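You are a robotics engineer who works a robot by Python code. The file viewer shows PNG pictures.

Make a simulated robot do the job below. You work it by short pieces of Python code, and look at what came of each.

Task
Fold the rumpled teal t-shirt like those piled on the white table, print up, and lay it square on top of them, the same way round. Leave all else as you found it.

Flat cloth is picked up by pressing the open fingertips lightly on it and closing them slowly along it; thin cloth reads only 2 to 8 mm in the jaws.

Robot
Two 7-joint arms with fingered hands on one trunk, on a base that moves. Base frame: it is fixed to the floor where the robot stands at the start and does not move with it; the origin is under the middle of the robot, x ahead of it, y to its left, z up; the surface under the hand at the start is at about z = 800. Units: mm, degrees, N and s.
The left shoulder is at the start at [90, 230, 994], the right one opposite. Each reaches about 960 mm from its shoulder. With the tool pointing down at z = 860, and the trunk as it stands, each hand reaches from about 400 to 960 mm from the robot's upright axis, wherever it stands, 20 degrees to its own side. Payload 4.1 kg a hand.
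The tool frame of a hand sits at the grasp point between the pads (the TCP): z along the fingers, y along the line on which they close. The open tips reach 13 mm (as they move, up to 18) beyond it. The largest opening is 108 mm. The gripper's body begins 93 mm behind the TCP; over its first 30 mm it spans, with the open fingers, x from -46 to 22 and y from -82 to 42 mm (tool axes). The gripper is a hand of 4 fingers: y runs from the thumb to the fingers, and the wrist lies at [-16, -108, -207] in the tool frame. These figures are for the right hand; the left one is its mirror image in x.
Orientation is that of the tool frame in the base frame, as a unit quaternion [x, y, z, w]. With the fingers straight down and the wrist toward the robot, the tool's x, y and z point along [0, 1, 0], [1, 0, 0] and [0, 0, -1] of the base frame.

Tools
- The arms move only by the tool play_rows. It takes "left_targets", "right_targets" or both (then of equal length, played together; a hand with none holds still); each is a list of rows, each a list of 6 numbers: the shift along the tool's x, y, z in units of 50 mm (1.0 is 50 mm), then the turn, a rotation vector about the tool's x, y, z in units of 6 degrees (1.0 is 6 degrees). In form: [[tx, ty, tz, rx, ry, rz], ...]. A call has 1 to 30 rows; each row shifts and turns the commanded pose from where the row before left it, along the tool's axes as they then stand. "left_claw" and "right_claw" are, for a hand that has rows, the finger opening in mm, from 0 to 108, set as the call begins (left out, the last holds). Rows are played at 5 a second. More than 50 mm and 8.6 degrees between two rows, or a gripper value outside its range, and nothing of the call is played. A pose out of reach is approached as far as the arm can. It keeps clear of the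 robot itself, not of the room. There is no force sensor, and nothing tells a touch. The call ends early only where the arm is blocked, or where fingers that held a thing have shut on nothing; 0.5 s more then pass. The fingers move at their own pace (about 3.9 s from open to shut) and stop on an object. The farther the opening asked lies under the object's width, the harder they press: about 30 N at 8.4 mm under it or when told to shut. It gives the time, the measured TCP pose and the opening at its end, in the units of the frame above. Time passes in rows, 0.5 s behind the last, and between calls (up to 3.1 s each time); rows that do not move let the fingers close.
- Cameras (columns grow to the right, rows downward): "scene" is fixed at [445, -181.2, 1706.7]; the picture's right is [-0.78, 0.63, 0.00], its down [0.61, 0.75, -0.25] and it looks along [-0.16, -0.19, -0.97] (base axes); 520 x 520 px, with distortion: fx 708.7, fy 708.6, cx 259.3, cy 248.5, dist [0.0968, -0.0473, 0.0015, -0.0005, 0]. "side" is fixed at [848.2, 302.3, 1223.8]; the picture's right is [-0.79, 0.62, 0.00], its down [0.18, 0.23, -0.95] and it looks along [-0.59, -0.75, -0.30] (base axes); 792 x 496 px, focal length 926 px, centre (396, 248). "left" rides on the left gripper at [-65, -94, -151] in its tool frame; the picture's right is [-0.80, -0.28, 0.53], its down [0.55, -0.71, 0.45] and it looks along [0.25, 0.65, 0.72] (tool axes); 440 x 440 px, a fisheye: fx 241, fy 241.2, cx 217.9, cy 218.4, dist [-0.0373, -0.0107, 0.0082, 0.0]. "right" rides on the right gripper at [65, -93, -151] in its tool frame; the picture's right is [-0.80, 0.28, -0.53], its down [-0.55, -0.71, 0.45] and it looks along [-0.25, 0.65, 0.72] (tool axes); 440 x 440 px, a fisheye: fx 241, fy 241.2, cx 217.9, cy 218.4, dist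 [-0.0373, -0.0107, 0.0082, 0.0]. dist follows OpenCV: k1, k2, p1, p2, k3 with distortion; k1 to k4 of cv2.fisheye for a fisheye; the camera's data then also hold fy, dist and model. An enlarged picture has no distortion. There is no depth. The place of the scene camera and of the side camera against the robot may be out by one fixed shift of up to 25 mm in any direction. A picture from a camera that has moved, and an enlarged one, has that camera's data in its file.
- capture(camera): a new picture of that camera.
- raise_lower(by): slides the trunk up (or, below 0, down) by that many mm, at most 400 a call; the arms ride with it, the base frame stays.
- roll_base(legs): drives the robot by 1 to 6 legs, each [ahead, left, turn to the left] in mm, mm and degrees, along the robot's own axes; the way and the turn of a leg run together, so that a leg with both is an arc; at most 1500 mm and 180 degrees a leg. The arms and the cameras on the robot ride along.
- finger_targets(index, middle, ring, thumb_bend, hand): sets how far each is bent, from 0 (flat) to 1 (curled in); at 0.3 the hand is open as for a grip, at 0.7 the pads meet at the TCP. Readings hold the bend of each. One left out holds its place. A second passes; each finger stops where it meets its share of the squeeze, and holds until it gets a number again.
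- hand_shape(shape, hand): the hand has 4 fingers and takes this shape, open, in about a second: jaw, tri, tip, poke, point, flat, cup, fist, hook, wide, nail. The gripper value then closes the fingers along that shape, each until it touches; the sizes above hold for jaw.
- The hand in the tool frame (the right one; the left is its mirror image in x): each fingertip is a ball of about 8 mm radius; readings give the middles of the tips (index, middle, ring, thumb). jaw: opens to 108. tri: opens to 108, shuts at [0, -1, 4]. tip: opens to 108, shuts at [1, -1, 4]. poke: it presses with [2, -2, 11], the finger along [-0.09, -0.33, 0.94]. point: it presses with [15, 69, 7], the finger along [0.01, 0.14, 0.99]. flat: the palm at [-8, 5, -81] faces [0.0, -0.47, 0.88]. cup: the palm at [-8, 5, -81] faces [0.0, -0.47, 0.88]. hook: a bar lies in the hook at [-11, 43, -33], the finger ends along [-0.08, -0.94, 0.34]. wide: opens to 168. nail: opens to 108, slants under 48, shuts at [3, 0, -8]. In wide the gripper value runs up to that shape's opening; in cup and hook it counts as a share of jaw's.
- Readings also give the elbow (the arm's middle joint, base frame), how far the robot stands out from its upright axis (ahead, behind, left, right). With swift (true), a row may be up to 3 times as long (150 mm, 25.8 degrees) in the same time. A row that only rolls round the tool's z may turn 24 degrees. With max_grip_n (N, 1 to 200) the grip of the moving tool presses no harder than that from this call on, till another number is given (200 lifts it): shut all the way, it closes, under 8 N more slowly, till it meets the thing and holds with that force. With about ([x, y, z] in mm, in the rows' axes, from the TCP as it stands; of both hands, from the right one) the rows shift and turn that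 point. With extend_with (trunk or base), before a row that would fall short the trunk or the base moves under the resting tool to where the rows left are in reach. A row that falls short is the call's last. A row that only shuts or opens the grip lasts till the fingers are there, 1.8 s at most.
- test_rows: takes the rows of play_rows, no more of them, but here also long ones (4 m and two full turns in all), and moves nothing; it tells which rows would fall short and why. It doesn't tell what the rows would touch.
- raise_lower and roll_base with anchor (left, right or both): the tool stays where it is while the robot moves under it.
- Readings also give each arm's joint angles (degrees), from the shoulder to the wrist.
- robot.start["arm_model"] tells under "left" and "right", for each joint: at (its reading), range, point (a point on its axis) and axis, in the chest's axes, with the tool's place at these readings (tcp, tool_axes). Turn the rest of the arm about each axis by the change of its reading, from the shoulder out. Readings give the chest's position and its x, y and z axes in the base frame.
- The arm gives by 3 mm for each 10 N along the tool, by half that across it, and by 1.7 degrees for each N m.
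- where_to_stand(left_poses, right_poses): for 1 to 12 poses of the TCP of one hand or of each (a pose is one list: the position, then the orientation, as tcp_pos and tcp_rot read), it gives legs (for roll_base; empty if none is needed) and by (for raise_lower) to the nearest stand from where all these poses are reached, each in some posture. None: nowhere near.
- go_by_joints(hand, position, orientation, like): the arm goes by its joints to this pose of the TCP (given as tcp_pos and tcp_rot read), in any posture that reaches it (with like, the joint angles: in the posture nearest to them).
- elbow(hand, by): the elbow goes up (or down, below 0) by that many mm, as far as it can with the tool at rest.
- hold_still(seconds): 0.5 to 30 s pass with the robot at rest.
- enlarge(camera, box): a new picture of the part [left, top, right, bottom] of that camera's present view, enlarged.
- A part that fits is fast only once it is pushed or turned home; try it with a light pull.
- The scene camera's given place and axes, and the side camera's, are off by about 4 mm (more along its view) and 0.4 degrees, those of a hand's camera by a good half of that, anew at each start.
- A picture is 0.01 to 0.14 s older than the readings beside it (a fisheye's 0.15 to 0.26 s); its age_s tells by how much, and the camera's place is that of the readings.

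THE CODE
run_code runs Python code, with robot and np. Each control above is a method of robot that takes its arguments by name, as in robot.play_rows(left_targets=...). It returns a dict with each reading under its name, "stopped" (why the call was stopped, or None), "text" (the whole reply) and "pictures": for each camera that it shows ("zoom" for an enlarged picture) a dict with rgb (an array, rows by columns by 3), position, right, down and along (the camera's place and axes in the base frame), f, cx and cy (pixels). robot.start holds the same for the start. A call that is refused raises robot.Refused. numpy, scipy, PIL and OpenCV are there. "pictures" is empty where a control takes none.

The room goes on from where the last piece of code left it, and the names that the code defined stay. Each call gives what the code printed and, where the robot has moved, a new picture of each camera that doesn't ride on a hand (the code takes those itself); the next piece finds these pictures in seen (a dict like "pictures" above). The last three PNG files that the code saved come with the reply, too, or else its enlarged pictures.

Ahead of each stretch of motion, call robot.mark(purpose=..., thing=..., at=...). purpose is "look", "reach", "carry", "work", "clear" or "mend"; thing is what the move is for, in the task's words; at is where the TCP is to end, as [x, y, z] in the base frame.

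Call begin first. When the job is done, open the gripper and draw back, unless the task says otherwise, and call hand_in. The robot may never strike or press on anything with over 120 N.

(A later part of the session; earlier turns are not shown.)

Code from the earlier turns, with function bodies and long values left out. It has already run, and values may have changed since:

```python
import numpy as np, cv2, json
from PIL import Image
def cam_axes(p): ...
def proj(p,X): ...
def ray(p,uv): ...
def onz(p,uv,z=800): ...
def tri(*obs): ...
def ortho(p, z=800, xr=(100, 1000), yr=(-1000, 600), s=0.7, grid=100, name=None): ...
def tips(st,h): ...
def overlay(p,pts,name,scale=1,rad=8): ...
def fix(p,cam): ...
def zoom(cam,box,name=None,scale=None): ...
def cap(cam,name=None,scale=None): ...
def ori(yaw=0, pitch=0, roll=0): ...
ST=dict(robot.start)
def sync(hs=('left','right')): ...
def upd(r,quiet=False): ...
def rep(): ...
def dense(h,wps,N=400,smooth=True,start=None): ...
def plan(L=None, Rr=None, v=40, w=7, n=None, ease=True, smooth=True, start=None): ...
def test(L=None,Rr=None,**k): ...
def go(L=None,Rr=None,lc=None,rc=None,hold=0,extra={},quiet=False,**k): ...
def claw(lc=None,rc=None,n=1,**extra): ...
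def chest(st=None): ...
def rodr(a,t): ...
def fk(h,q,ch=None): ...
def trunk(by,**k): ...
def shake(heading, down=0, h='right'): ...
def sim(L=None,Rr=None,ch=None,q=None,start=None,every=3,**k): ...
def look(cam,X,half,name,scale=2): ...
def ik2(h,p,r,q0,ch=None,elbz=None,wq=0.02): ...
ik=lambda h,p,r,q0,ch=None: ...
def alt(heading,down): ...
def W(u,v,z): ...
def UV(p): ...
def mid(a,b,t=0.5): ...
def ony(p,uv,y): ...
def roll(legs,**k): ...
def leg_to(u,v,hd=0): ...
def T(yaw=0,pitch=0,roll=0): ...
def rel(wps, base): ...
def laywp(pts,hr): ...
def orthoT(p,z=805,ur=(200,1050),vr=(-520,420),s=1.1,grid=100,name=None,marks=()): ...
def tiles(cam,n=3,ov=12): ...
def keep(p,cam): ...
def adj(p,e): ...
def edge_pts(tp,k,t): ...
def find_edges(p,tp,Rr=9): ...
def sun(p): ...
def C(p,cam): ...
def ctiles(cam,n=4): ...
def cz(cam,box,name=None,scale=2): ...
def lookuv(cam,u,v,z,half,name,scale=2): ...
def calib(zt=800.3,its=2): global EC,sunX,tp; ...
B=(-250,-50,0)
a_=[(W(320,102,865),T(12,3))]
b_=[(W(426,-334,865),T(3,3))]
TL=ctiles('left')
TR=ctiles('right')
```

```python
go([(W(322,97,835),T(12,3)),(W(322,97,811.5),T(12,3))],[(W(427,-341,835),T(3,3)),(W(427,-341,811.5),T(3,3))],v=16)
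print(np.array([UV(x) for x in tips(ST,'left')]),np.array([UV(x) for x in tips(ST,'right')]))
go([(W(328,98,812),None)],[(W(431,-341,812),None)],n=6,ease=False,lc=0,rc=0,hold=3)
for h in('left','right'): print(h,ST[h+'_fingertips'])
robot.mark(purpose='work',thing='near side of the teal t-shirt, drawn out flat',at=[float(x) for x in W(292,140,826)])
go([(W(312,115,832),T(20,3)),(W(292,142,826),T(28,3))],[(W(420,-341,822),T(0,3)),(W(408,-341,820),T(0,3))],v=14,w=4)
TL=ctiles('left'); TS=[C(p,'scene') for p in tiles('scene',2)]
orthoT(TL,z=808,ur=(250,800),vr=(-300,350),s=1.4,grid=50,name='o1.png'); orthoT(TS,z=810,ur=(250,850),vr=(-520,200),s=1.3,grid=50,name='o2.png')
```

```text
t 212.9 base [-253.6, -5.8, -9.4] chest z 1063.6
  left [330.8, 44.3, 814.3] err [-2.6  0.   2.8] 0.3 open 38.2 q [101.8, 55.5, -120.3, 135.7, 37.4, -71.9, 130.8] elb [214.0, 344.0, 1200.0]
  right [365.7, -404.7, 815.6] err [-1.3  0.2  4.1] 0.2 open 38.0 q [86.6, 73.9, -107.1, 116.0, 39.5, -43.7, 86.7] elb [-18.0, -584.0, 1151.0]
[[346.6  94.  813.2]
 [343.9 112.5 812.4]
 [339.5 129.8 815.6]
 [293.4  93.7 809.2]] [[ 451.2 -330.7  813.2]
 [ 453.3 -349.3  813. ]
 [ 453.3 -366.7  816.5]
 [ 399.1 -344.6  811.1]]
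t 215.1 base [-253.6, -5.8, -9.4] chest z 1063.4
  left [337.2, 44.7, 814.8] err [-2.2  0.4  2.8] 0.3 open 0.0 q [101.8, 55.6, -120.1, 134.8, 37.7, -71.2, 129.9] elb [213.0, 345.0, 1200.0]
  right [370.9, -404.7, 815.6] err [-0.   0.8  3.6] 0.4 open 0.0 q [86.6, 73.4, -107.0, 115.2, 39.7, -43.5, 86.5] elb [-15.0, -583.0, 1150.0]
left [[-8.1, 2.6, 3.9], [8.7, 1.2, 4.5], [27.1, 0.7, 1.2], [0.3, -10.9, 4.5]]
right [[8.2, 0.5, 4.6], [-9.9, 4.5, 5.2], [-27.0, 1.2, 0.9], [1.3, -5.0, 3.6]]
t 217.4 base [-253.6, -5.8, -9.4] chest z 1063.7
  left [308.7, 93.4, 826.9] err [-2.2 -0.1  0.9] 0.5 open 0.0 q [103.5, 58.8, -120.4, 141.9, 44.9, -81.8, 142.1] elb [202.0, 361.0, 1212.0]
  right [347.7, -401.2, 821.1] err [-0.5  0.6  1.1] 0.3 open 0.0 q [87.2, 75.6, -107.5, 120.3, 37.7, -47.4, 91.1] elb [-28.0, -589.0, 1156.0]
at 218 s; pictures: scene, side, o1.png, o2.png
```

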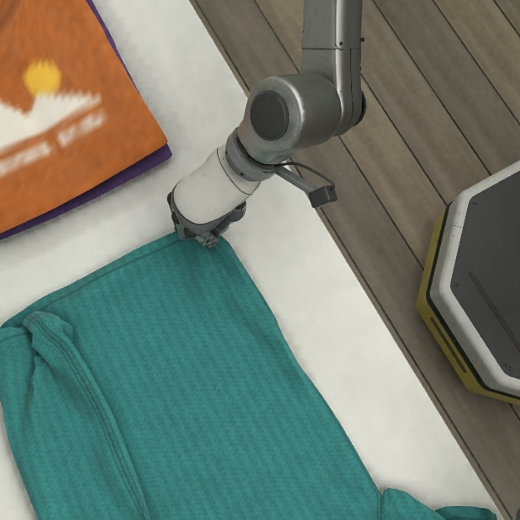

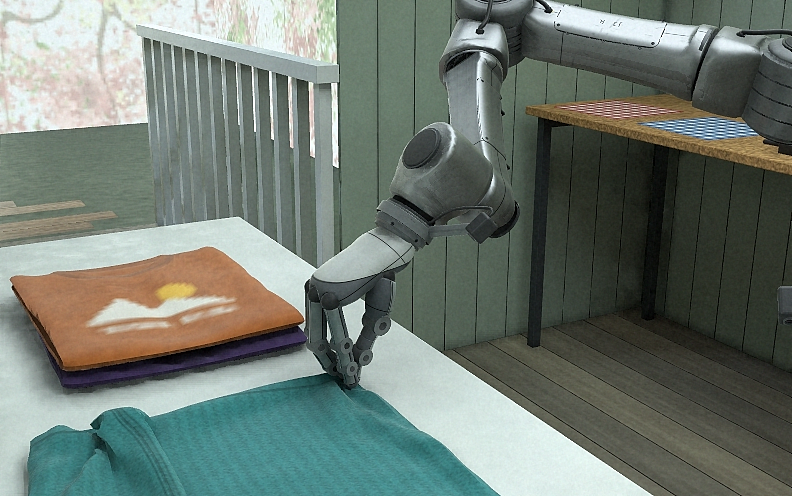

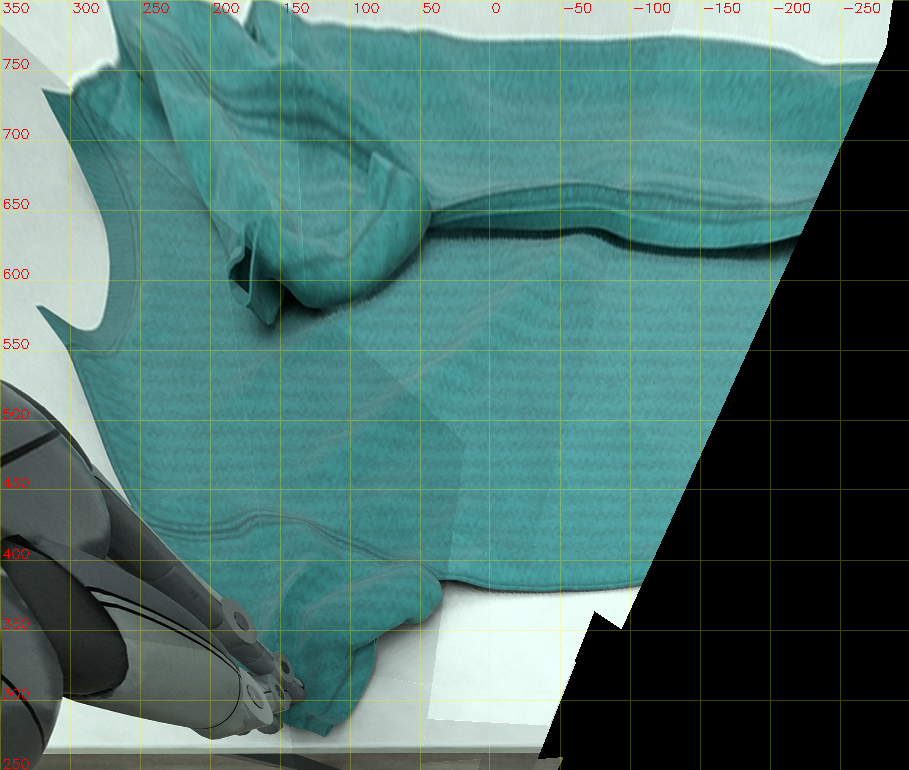

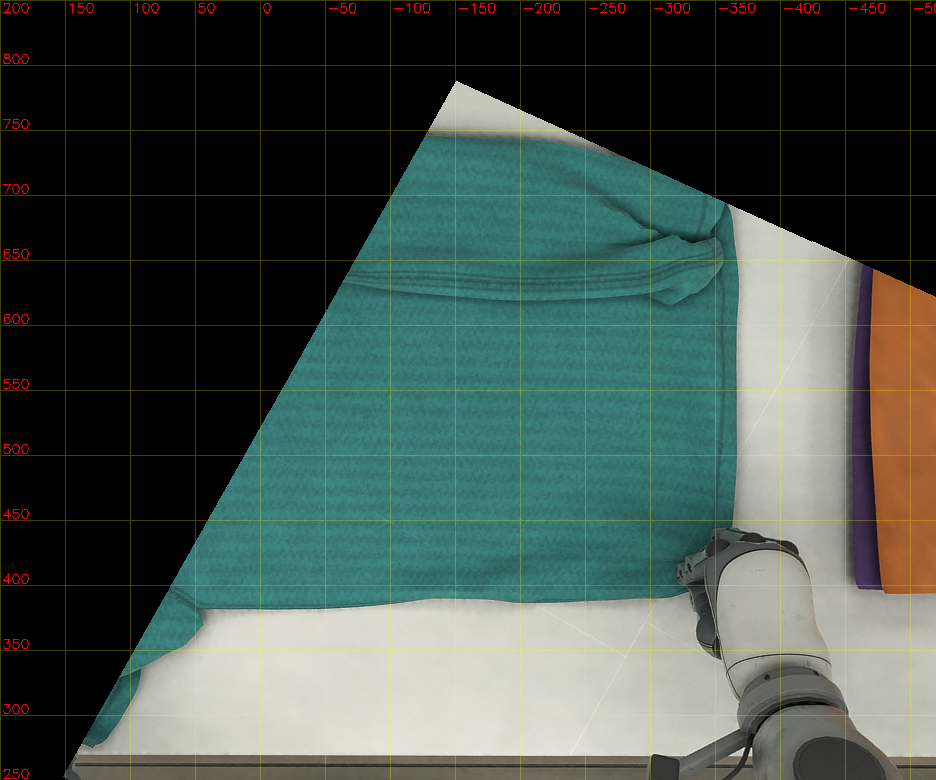

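```python
rep()
TS=[C(p,'scene') for p in tiles('scene',2)]
cap('side','side.png',1.5)
cap('scene','scene.png',2)
```

```text
t 217.4 base [-253.6, -5.8, -9.4] chest z 1063.7
  left [308.7, 93.4, 826.9] err [-2.2 -0.1  0.9] 0.5 open 0.0 q [103.5, 58.8, -120.4, 141.9, 44.9, -81.8, 142.1] elb [202.0, 361.0, 1212.0]
  right [347.7, -401.2, 821.1] err [-0.5  0.6  1.1] 0.3 open 0.0 q [87.2, 75.6, -107.5, 120.3, 37.7, -47.4, 91.1] elb [-28.0, -589.0, 1156.0]
at 218 s; pictures: side.png, scene.png
```

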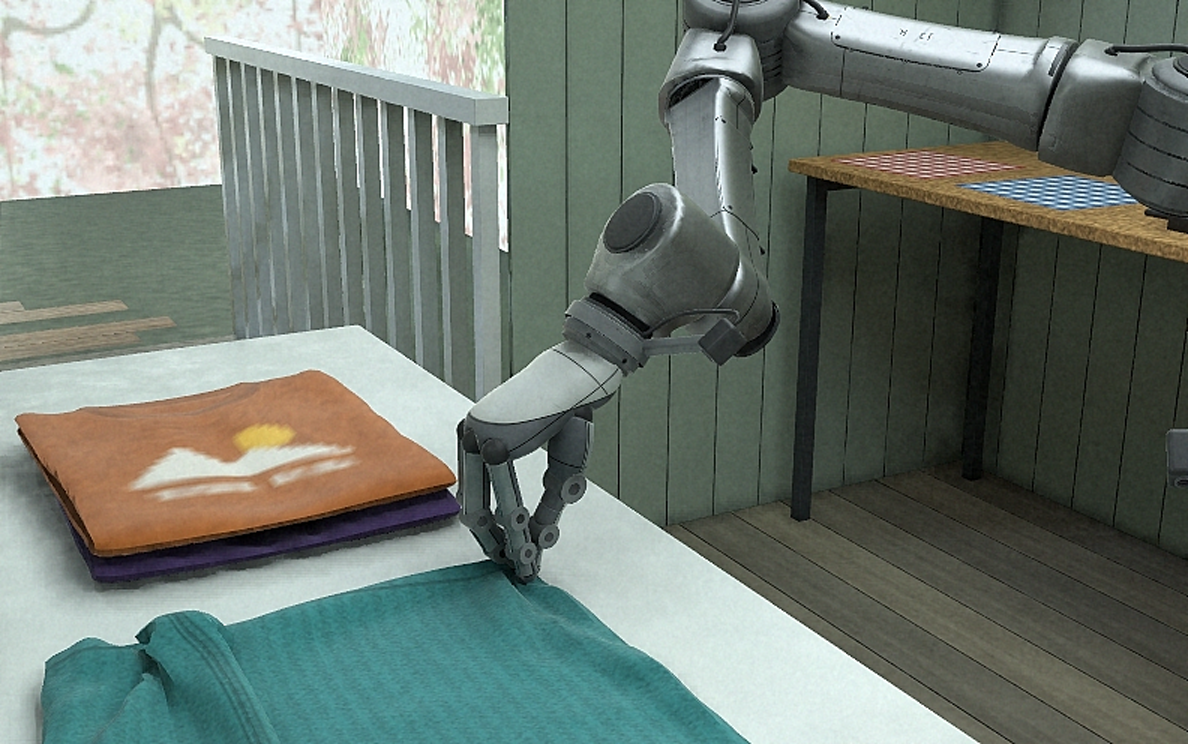

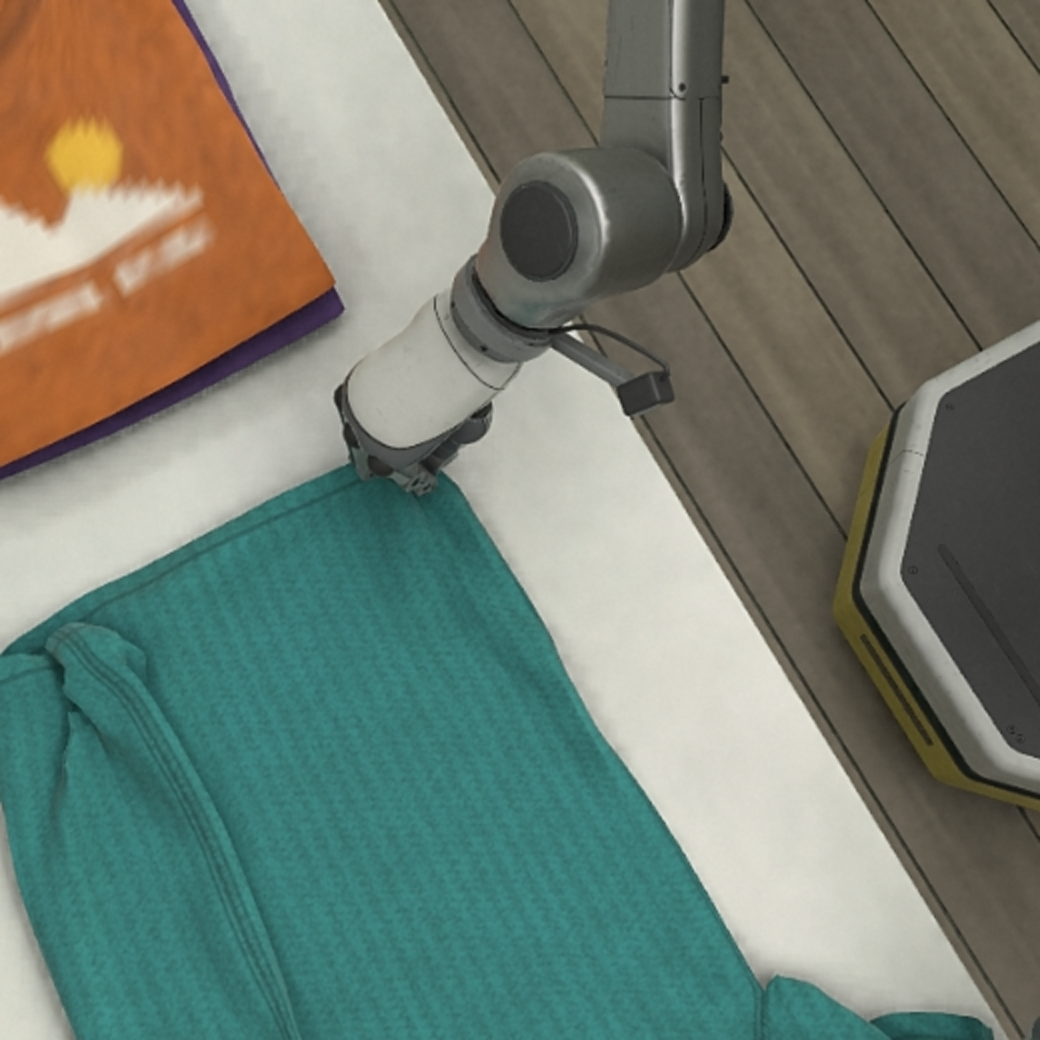

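```python
orthoT(TS,z=805,ur=(200,850),vr=(-850,200),s=1.1,grid=50,name='o1.png')
pl_=C(cap('left'),'left'); pr_=C(cap('right'),'right')
Image.fromarray(np.hstack([cv2.resize(pl_['rgb'],None,fx=2,fy=2,interpolation=cv2.INTER_CUBIC),cv2.resize(pr_['rgb'],None,fx=2,fy=2,interpolation=cv2.INTER_CUBIC)])).save('hands.png')
orthoT([pl_],z=806,ur=(200,850),vr=(-300,400),s=1.2,grid=50,name='o2.png')
```

```text
at 218 s; pictures: o1.png, hands.png, o2.png
```

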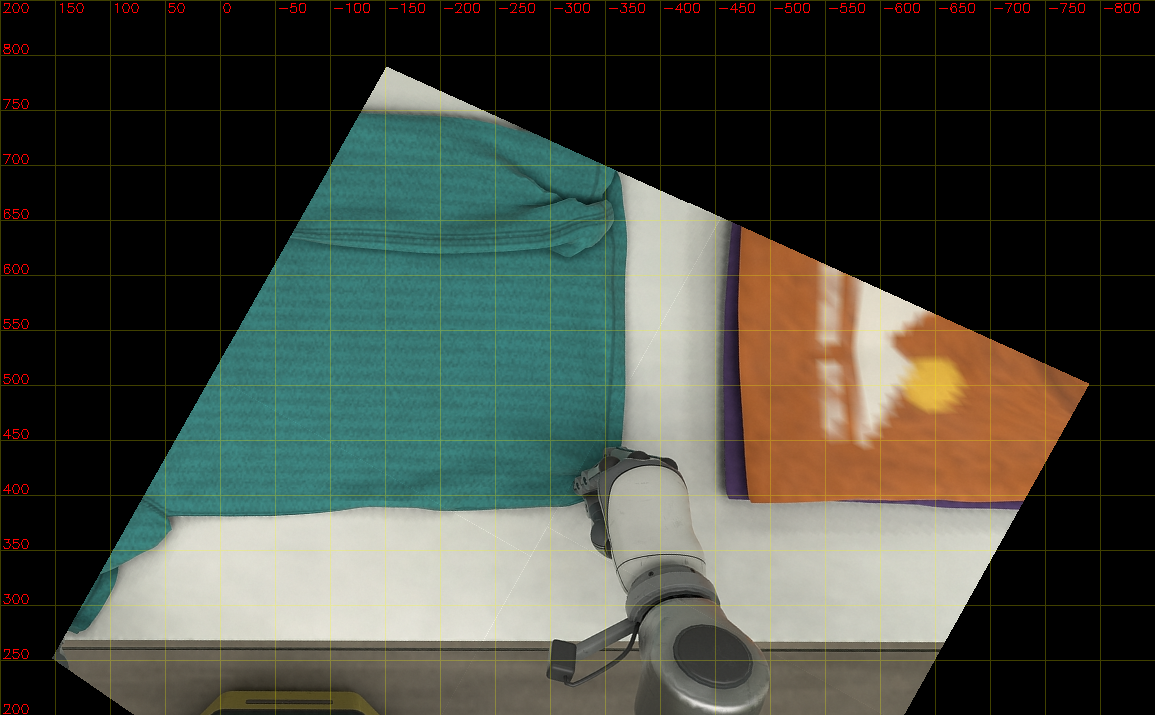

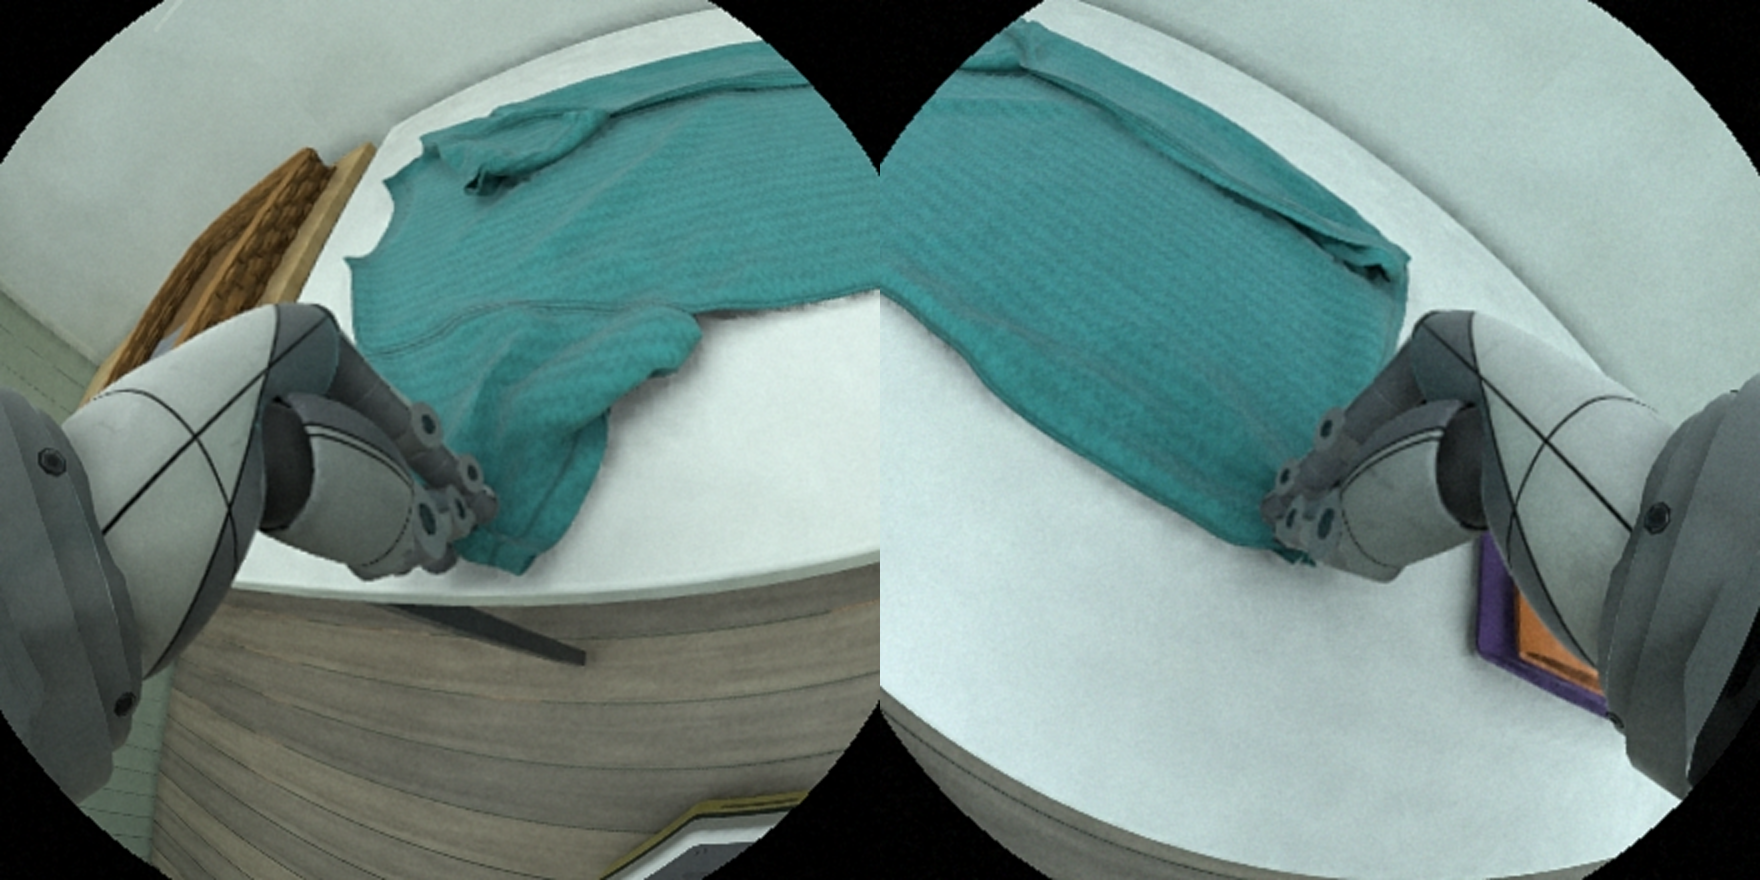

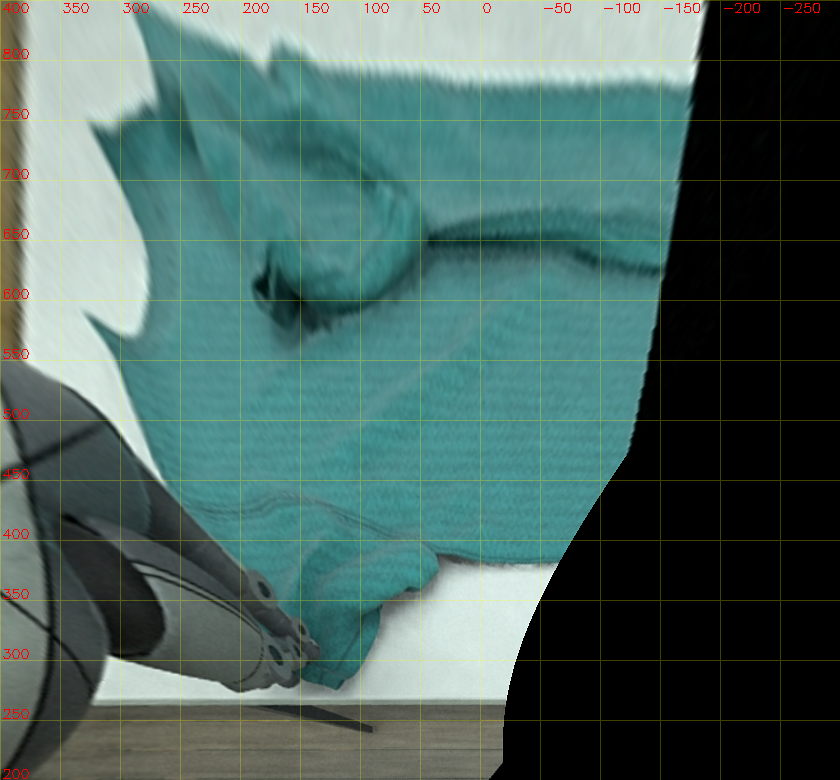

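```python
uf=481
def arc(u0,z0,uf,angs,k=1.0,zb=806):
    r=np.hypot(uf-u0,z0-zb)
    return [(uf-r*np.cos(np.radians(a)), zb+r*k*np.sin(np.radians(a))) for a in angs]
angs=[30,60,90,120,150]
aL=arc(292,826,uf,angs,0.96); aR=arc(408,820,uf,angs,0.98)
print(np.round(aL),np.round(aR))
yl=[22,14,4,-6,-15]; plh=[3,5,9,13,16]
L=[(W(u,144,z),T(y,p)) for (u,z),y,p in zip(aL,yl,plh)]+[(W(668,146,842),T(-22,18))]
Rr=[(W(u,-341,z),T(0,p)) for (u,z),p in zip(aR,[3,3,2,0,-3])]+[(W(556,-341,826),T(0,-5))]
r=test(L,Rr,v=30)
sim(L,Rr,v=30)
```

```text
[[316. 897.]
 [386. 964.]
 [481. 988.]
 [576. 964.]
 [646. 897.]] [[417. 842.]
 [444. 869.]
 [481. 879.]
 [518. 869.]
 [545. 842.]]
19 rows: every row is in reach
left fingertips at the last pose, as now bent (base frame): [[682.0, 25.0, 842.0], [685.0, 48.0, 843.0], [698.0, 59.0, 845.0], [680.0, 35.0, 844.0]]
right fingertips at the last pose, as now bent (base frame): [[498.0, -415.0, 823.0], [492.0, -435.0, 824.0], [490.0, -452.0, 827.0], [492.0, -423.0, 826.0]]
left 2 [331.9  91.9 890.7] q [ 111.   64. -117.  140.   53.  -76.  129.] e 0.0 elb [ 176.  381. 1251.] wr [ 213.   80. 1092.]
left 5 [392.1  82.4 957.6] q [ 116.   66. -115.  130.   59.  -68.  111.] e 0.0 elb [ 157.  388. 1276.] wr [ 266.   86. 1155.]
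left 8 [475.5  68.9 986.6] q [ 115.   64. -114.  115.   59.  -56.   96.] e 0.0 elb [ 169.  374. 1270.] wr [ 340.   92. 1176.]
left 11 [563.9  54.5 975.1] q [ 109.   58. -113.   98.   58.  -41.   83.] e 0.0 elb [ 198.  347. 1240.] wr [ 423.  101. 1156.]
left 14 [637.6  42.1 927.8] q [ 101.   50. -114.   80.   59.  -25.   72.] e 0.0 elb [ 230.  311. 1190.] wr [ 496.  113. 1100.]
left 17 [679.4  37.4 854. ] q [  94.   42. -120.   64.   67.   -6.   60.] e 0.0 elb [ 251.  272. 1133.] wr [ 544.  134. 1019.]
left 18 [682.7  37.3 842. ] q [  93.   40. -122.   61.   69.   -3.   59.] e 0.0 elb [ 253.  264. 1127.] wr [ 548.  138. 1005.]
right 2 [ 355.5 -403.   840.1] q [  90.   75. -108.  119.   42.  -47.   88.] e 0.0 elb [ -24. -584. 1167.] wr [ 235. -400. 1041.]
right 5 [ 378.9 -406.8  866.4] q [  93.   74. -107.  115.   49.  -46.   83.] e 0.0 elb [ -15. -575. 1180.] wr [ 259. -404. 1067.]
right 8 [ 411.5 -412.1  878.1] q [  95.   71. -107.  108.   56.  -45.   78.] e 0.0 elb [   5. -561. 1186.] wr [ 294. -410. 1081.]
right 11 [ 446.1 -417.7  873.5] q [  96.   66. -108.  100.   63.  -43.   71.] e 0.0 elb [  32. -542. 1183.] wr [ 334. -416. 1079.]
right 14 [ 474.6 -422.3  854. ] q [  94.   60. -108.   90.   71.  -41.   64.] e 0.0 elb [  60. -521. 1171.] wr [ 372. -422. 1064.]
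right 17 [ 492.6 -425.2  829.3] q [  92.   55. -107.   82.   78.  -41.   57.] e 0.0 elb [  83. -503. 1153.] wr [ 400. -427. 1044.]
right 18 [ 494.3 -425.5  826. ] q [  92.   55. -107.   81.   79.  -41.   56.] e 0.0 elb [  85. -500. 1151.] wr [ 403. -427. 1042.]
at 218 s; pictures: scene, side
```

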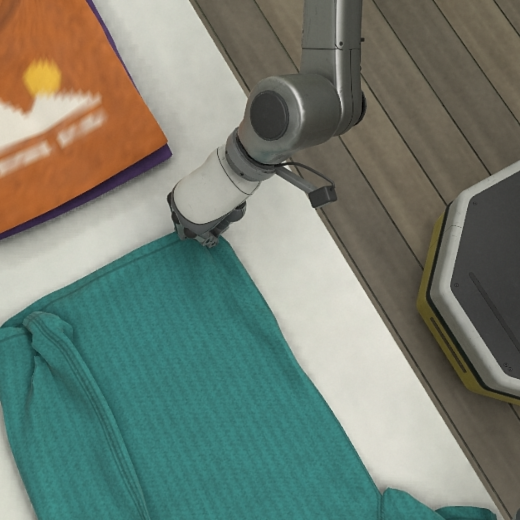

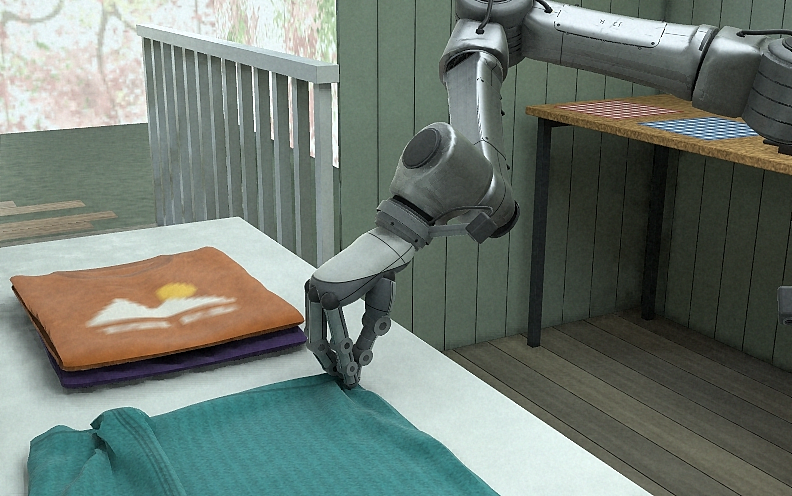

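```python
robot.mark(purpose='work',thing='teal t-shirt: fold near side over the back',at=[float(x) for x in W(668,146,842)])
go(L[:4],Rr[:4],v=30)
TS=[C(p,'scene') for p in tiles('scene',2)]
orthoT(TS,z=805,ur=(250,800),vr=(-550,200),s=1.3,grid=50,name='o1.png')
pl_=C(cap('left'),'left'); pr_=C(cap('right'),'right')
def hands(name='hands.png'):
    global pl_,pr_
    pl_=C(cap('left'),'left'); pr_=C(cap('right'),'right')
    Image.fromarray(np.hstack([cv2.resize(pl_['rgb'],None,fx=2,fy=2,interpolation=cv2.INTER_CUBIC),cv2.resize(pr_['rgb'],None,fx=2,fy=2,interpolation=cv2.INTER_CUBIC)])).save(name)
hands()
orthoT([pl_],z=806,ur=(300,850),vr=(-300,400),s=1.2,grid=50,name='o2.png');
```

```text
t 221.2 base [-253.6, -5.8, -9.4] chest z 1063.4
  left [589.5, 50.4, 966.2] err [-2.1  0.3  2.2] 0.4 open 0.0 q [106.6, 56.5, -113.4, 93.8, 56.0, -36.1, 80.8] elb [204.0, 341.0, 1230.1]
  right [456.3, -418.7, 870.8] err [-0.7  0.8  1.7] 0.3 open 0.0 q [96.0, 64.6, -107.7, 97.9, 65.0, -42.5, 70.3] elb [36.0, -538.0, 1183.0]
at 221 s; pictures: scene, side, o1.png, hands.png, o2.png
```

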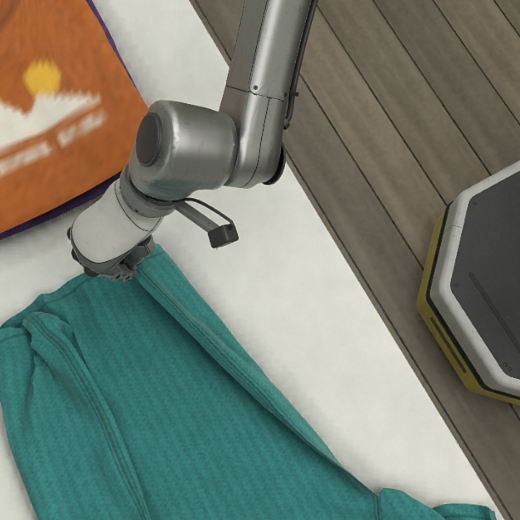

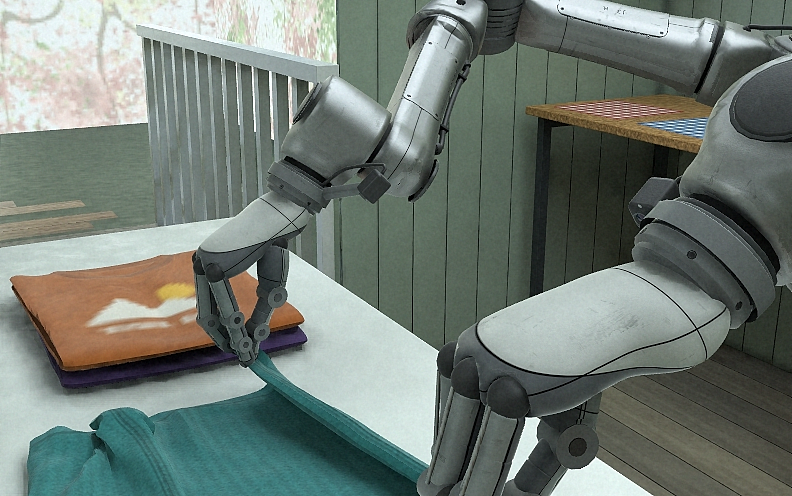

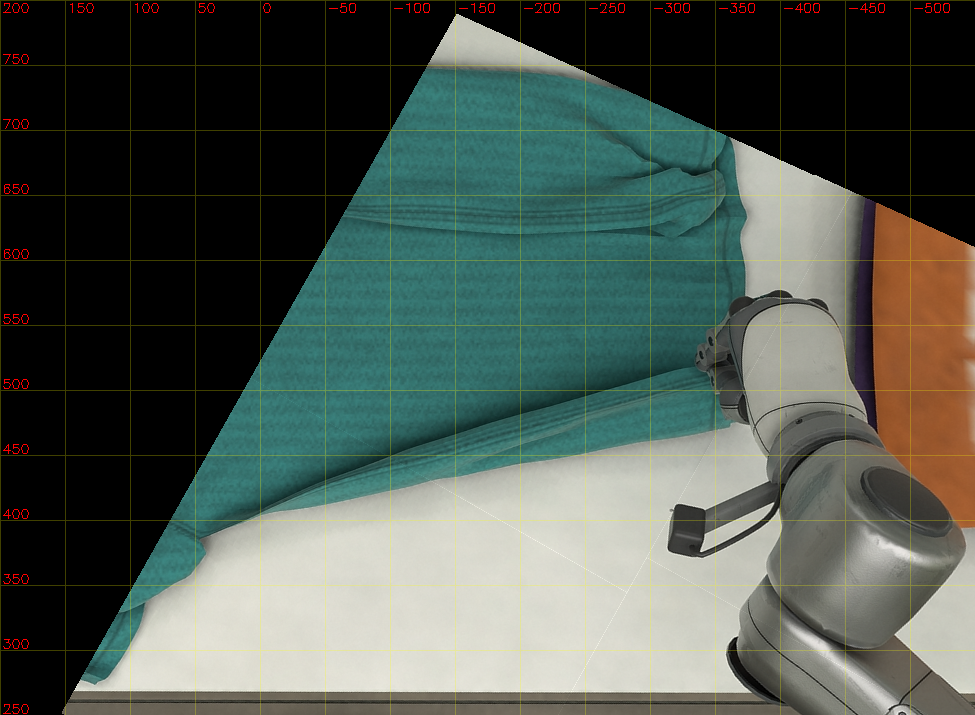

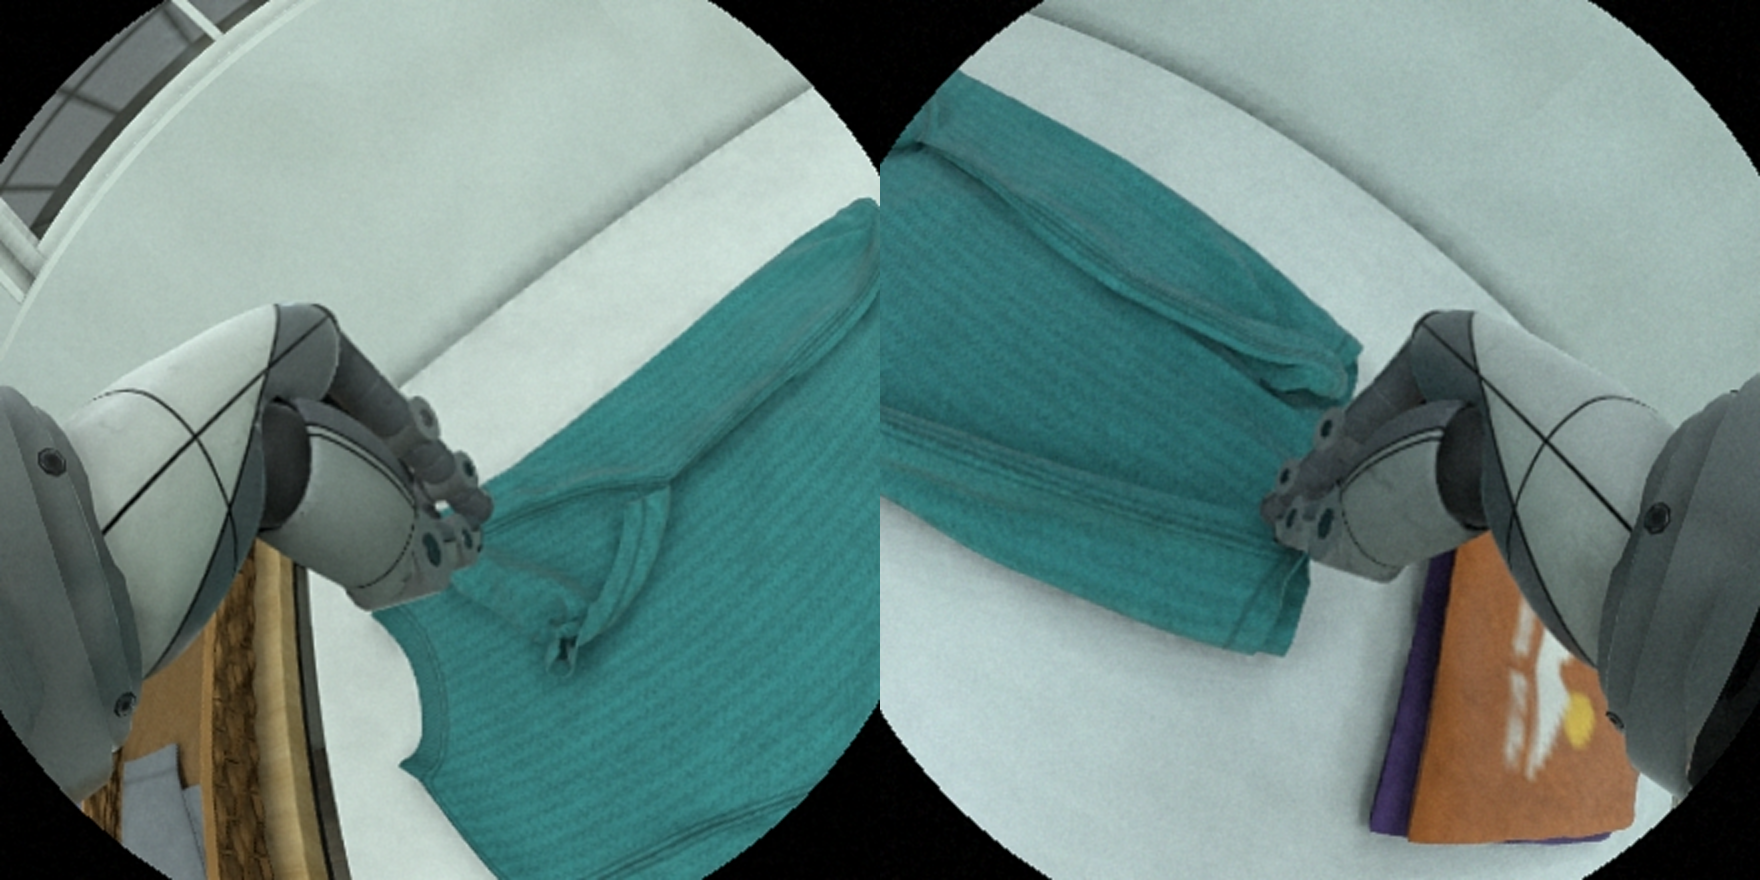

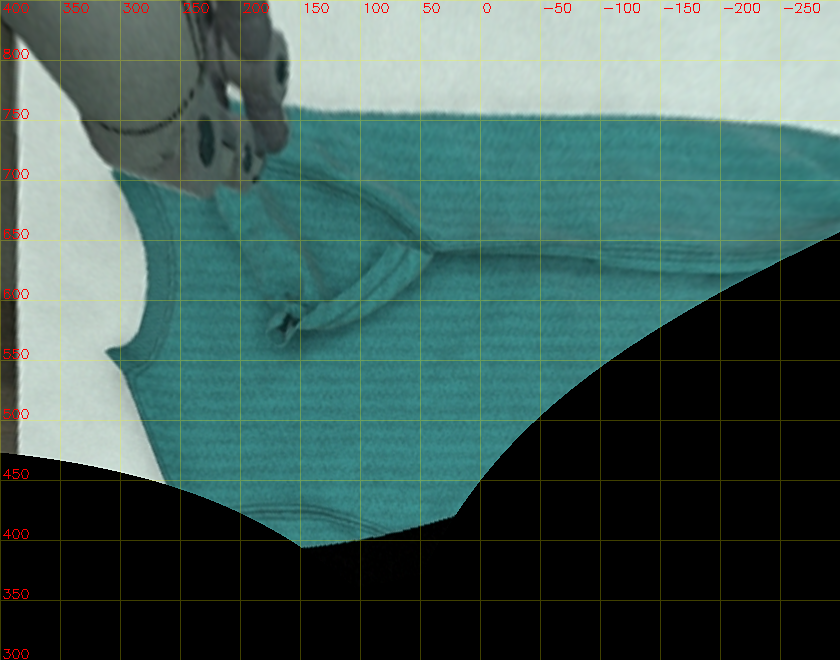

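```python
Lw=[(W(430,160,955),T(14,3)),(W(305,165,905),T(28,3))]
r=test(Lw,None)
if 'every row' in r['text']:
    robot.mark(purpose='mend',thing='teal t-shirt: take the near sleeve again',at=[float(x) for x in W(305,165,905)])
    go(Lw,None,lc=42)
    hands()
    LT=[C(p,'left') for p in tiles('left',2)] if False else None
    orthoT([pl_],z=808,ur=(230,560),vr=(-60,340),s=2.4,grid=50,name='o2.png')
    lookuv('left',350,130,808,90,'z1.png',2)
```

```text
9 rows: every row is in reach
left fingertips at the last pose, as now bent (base frame): [[334.0, 107.0, 902.0], [325.0, 125.0, 902.0], [320.0, 141.0, 905.0], [321.0, 111.0, 905.0]]
t 223.6 base [-253.6, -5.8, -9.4] chest z 1063.2
  left [325.6, 114.9, 906.4] err [-1.9  0.8  1.4] 0.5 open 40.3 q [113.6, 67.3, -117.9, 142.5, 55.6, -78.5, 131.5] elb [157.0, 397.0, 1263.0]
  right [456.5, -418.9, 870.4] err [-0.5  0.6  1.3] 0.3 open 0.0 q [96.0, 64.5, -107.7, 97.7, 65.1, -42.5, 70.2] elb [37.0, -538.0, 1183.0]
left [299.2 252.8]
at 224 s; pictures: scene, side, hands.png, o2.png, z1.png
```

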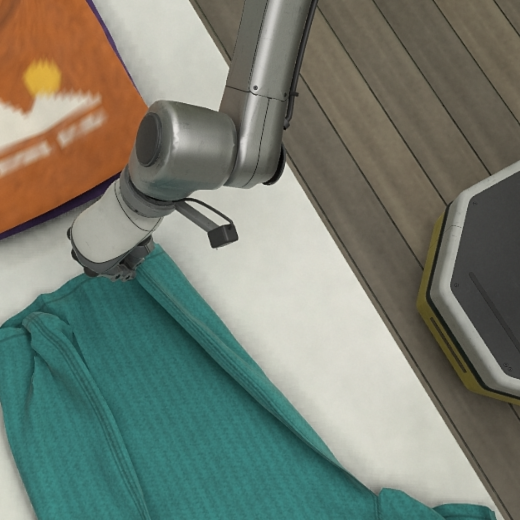

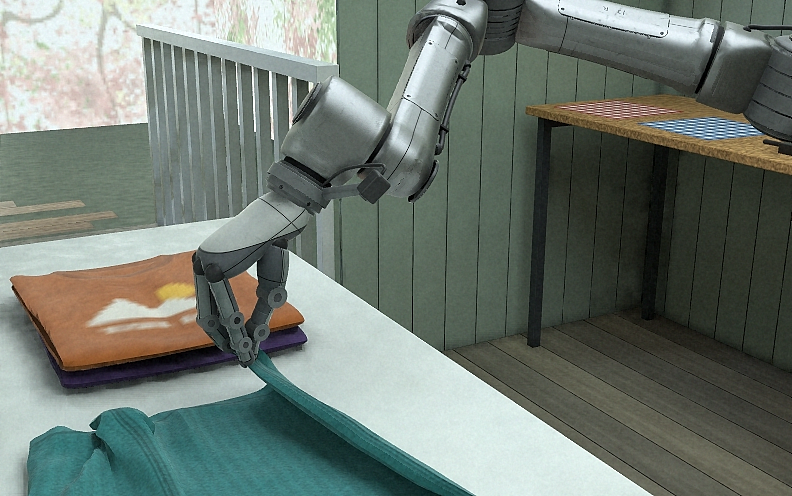

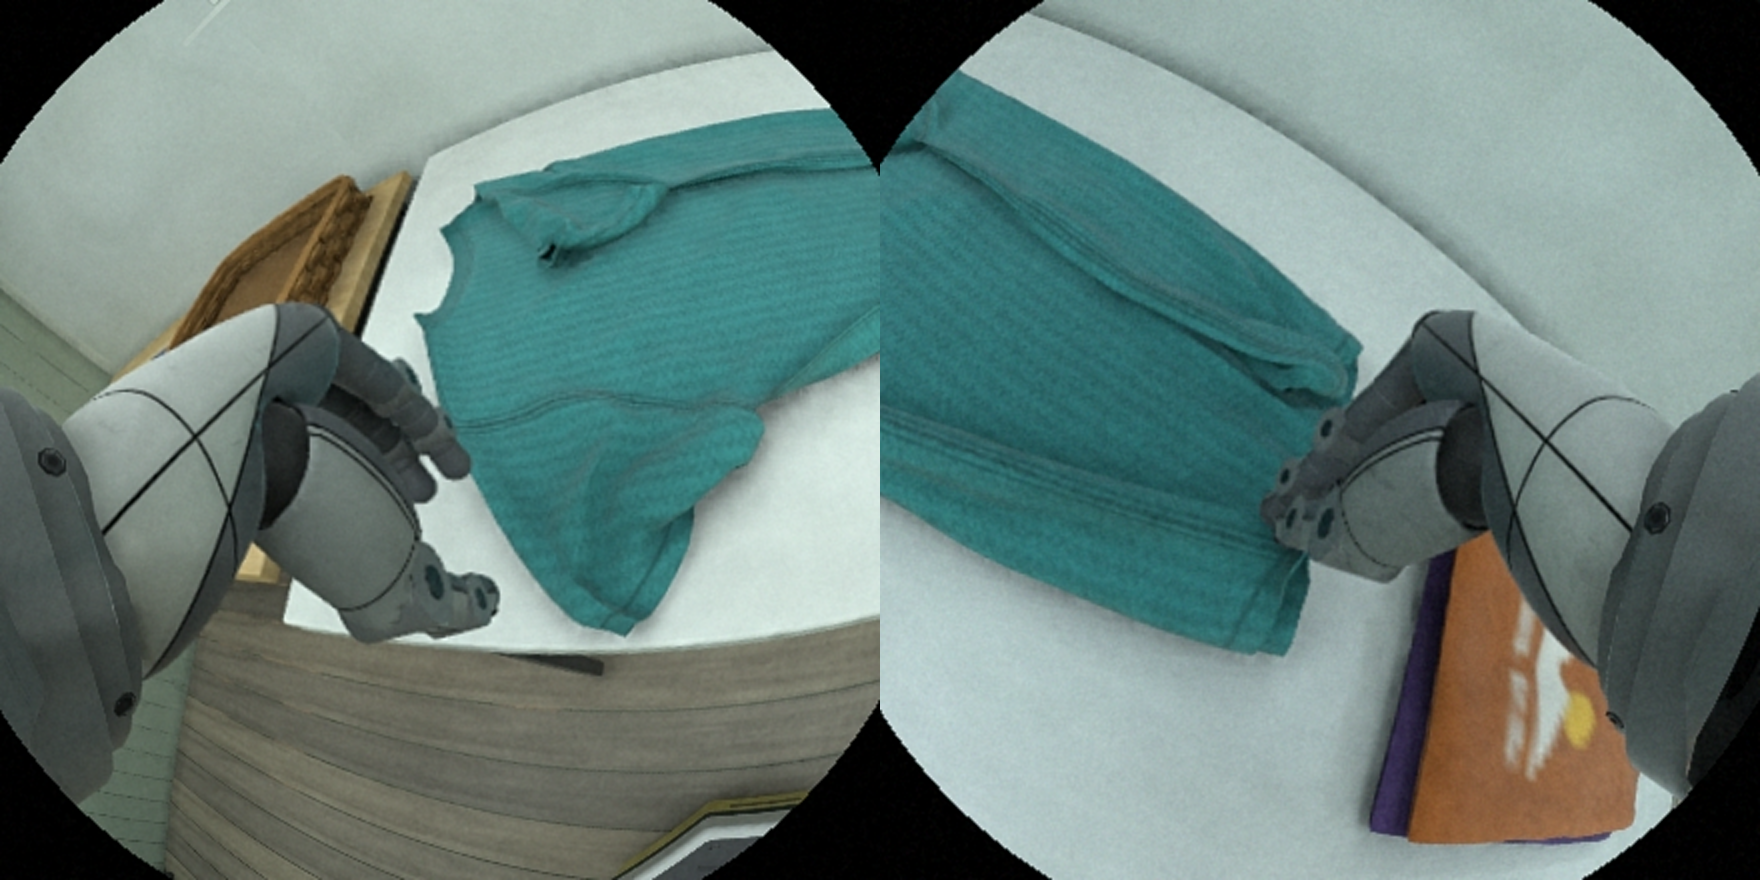

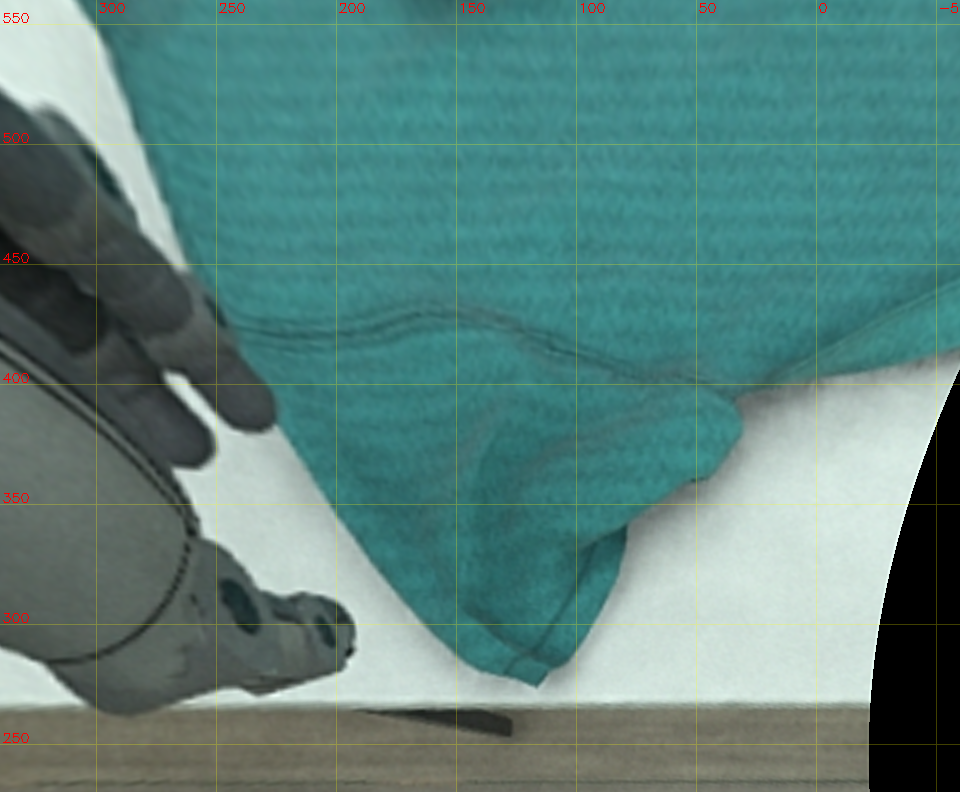

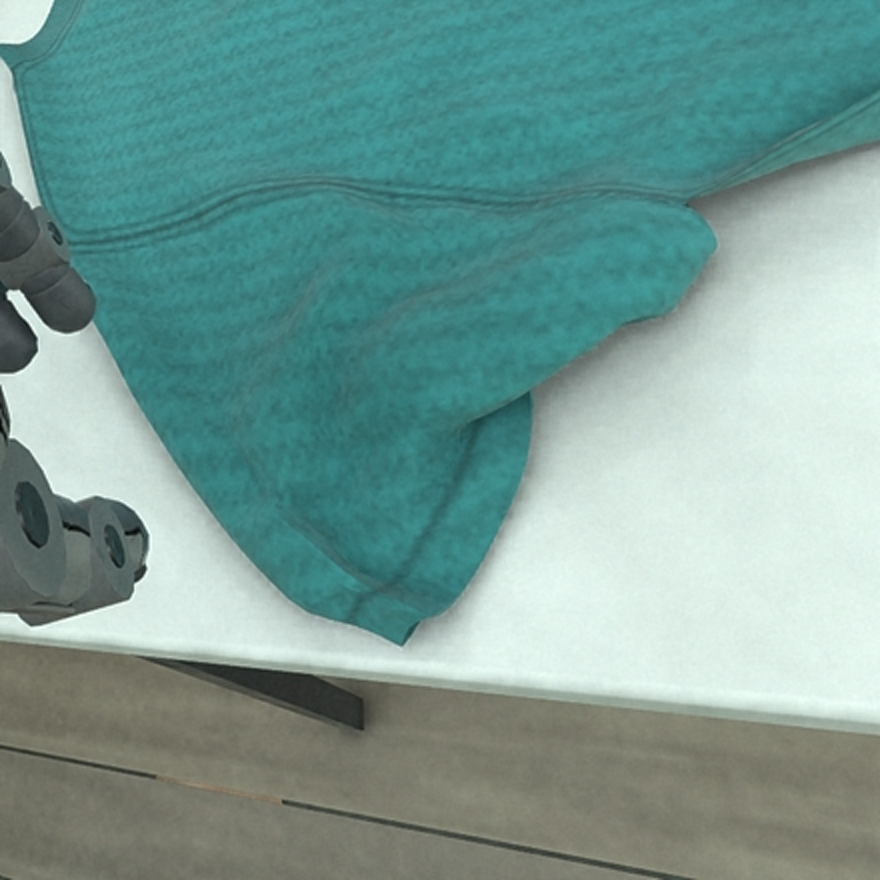

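```python
g=W(303,131,812.5)
Lw=[(W(303,136,850),T(28,2)),(g,T(28,2))]
r=test(Lw,None,v=30)
if 'every row' in r['text']:
    robot.mark(purpose='mend',thing='teal t-shirt: pinch near cuff',at=[float(x) for x in g])
    go(Lw,None,lc=49,v=30)
    print(np.array([UV(t) for t in tips(ST,'left')]).round(1))
    lookuv('left',310,130,808,70,'z1.png',1.5)
```

```text
5 rows: every row is in reach
left fingertips at the last pose, as now bent (base frame): [[348.0, 82.0, 810.0], [341.0, 100.0, 811.0], [336.0, 117.0, 815.0], [290.0, 74.0, 810.0]]
t 225.1 base [-253.6, -5.8, -9.4] chest z 1063.2
  left [317.8, 81.2, 814.1] err [-2.2  0.3  1.6] 0.3 open 46.1 q [102.7, 56.4, -120.0, 138.8, 46.1, -79.9, 141.9] elb [210.0, 348.0, 1205.0]
  right [456.1, -418.9, 870.7] err [-0.9  0.6  1.6] 0.3 open 0.0 q [96.0, 64.5, -107.7, 97.8, 65.0, -42.5, 70.3] elb [37.0, -538.0, 1183.0]
[[332.8 138.4 810. ]
 [324.3 154.7 811. ]
 [316.9 171.2 814.9]
 [271.1 118.  810.2]]
left [226.1 256.5]
at 225 s; pictures: scene, side, z1.png
```

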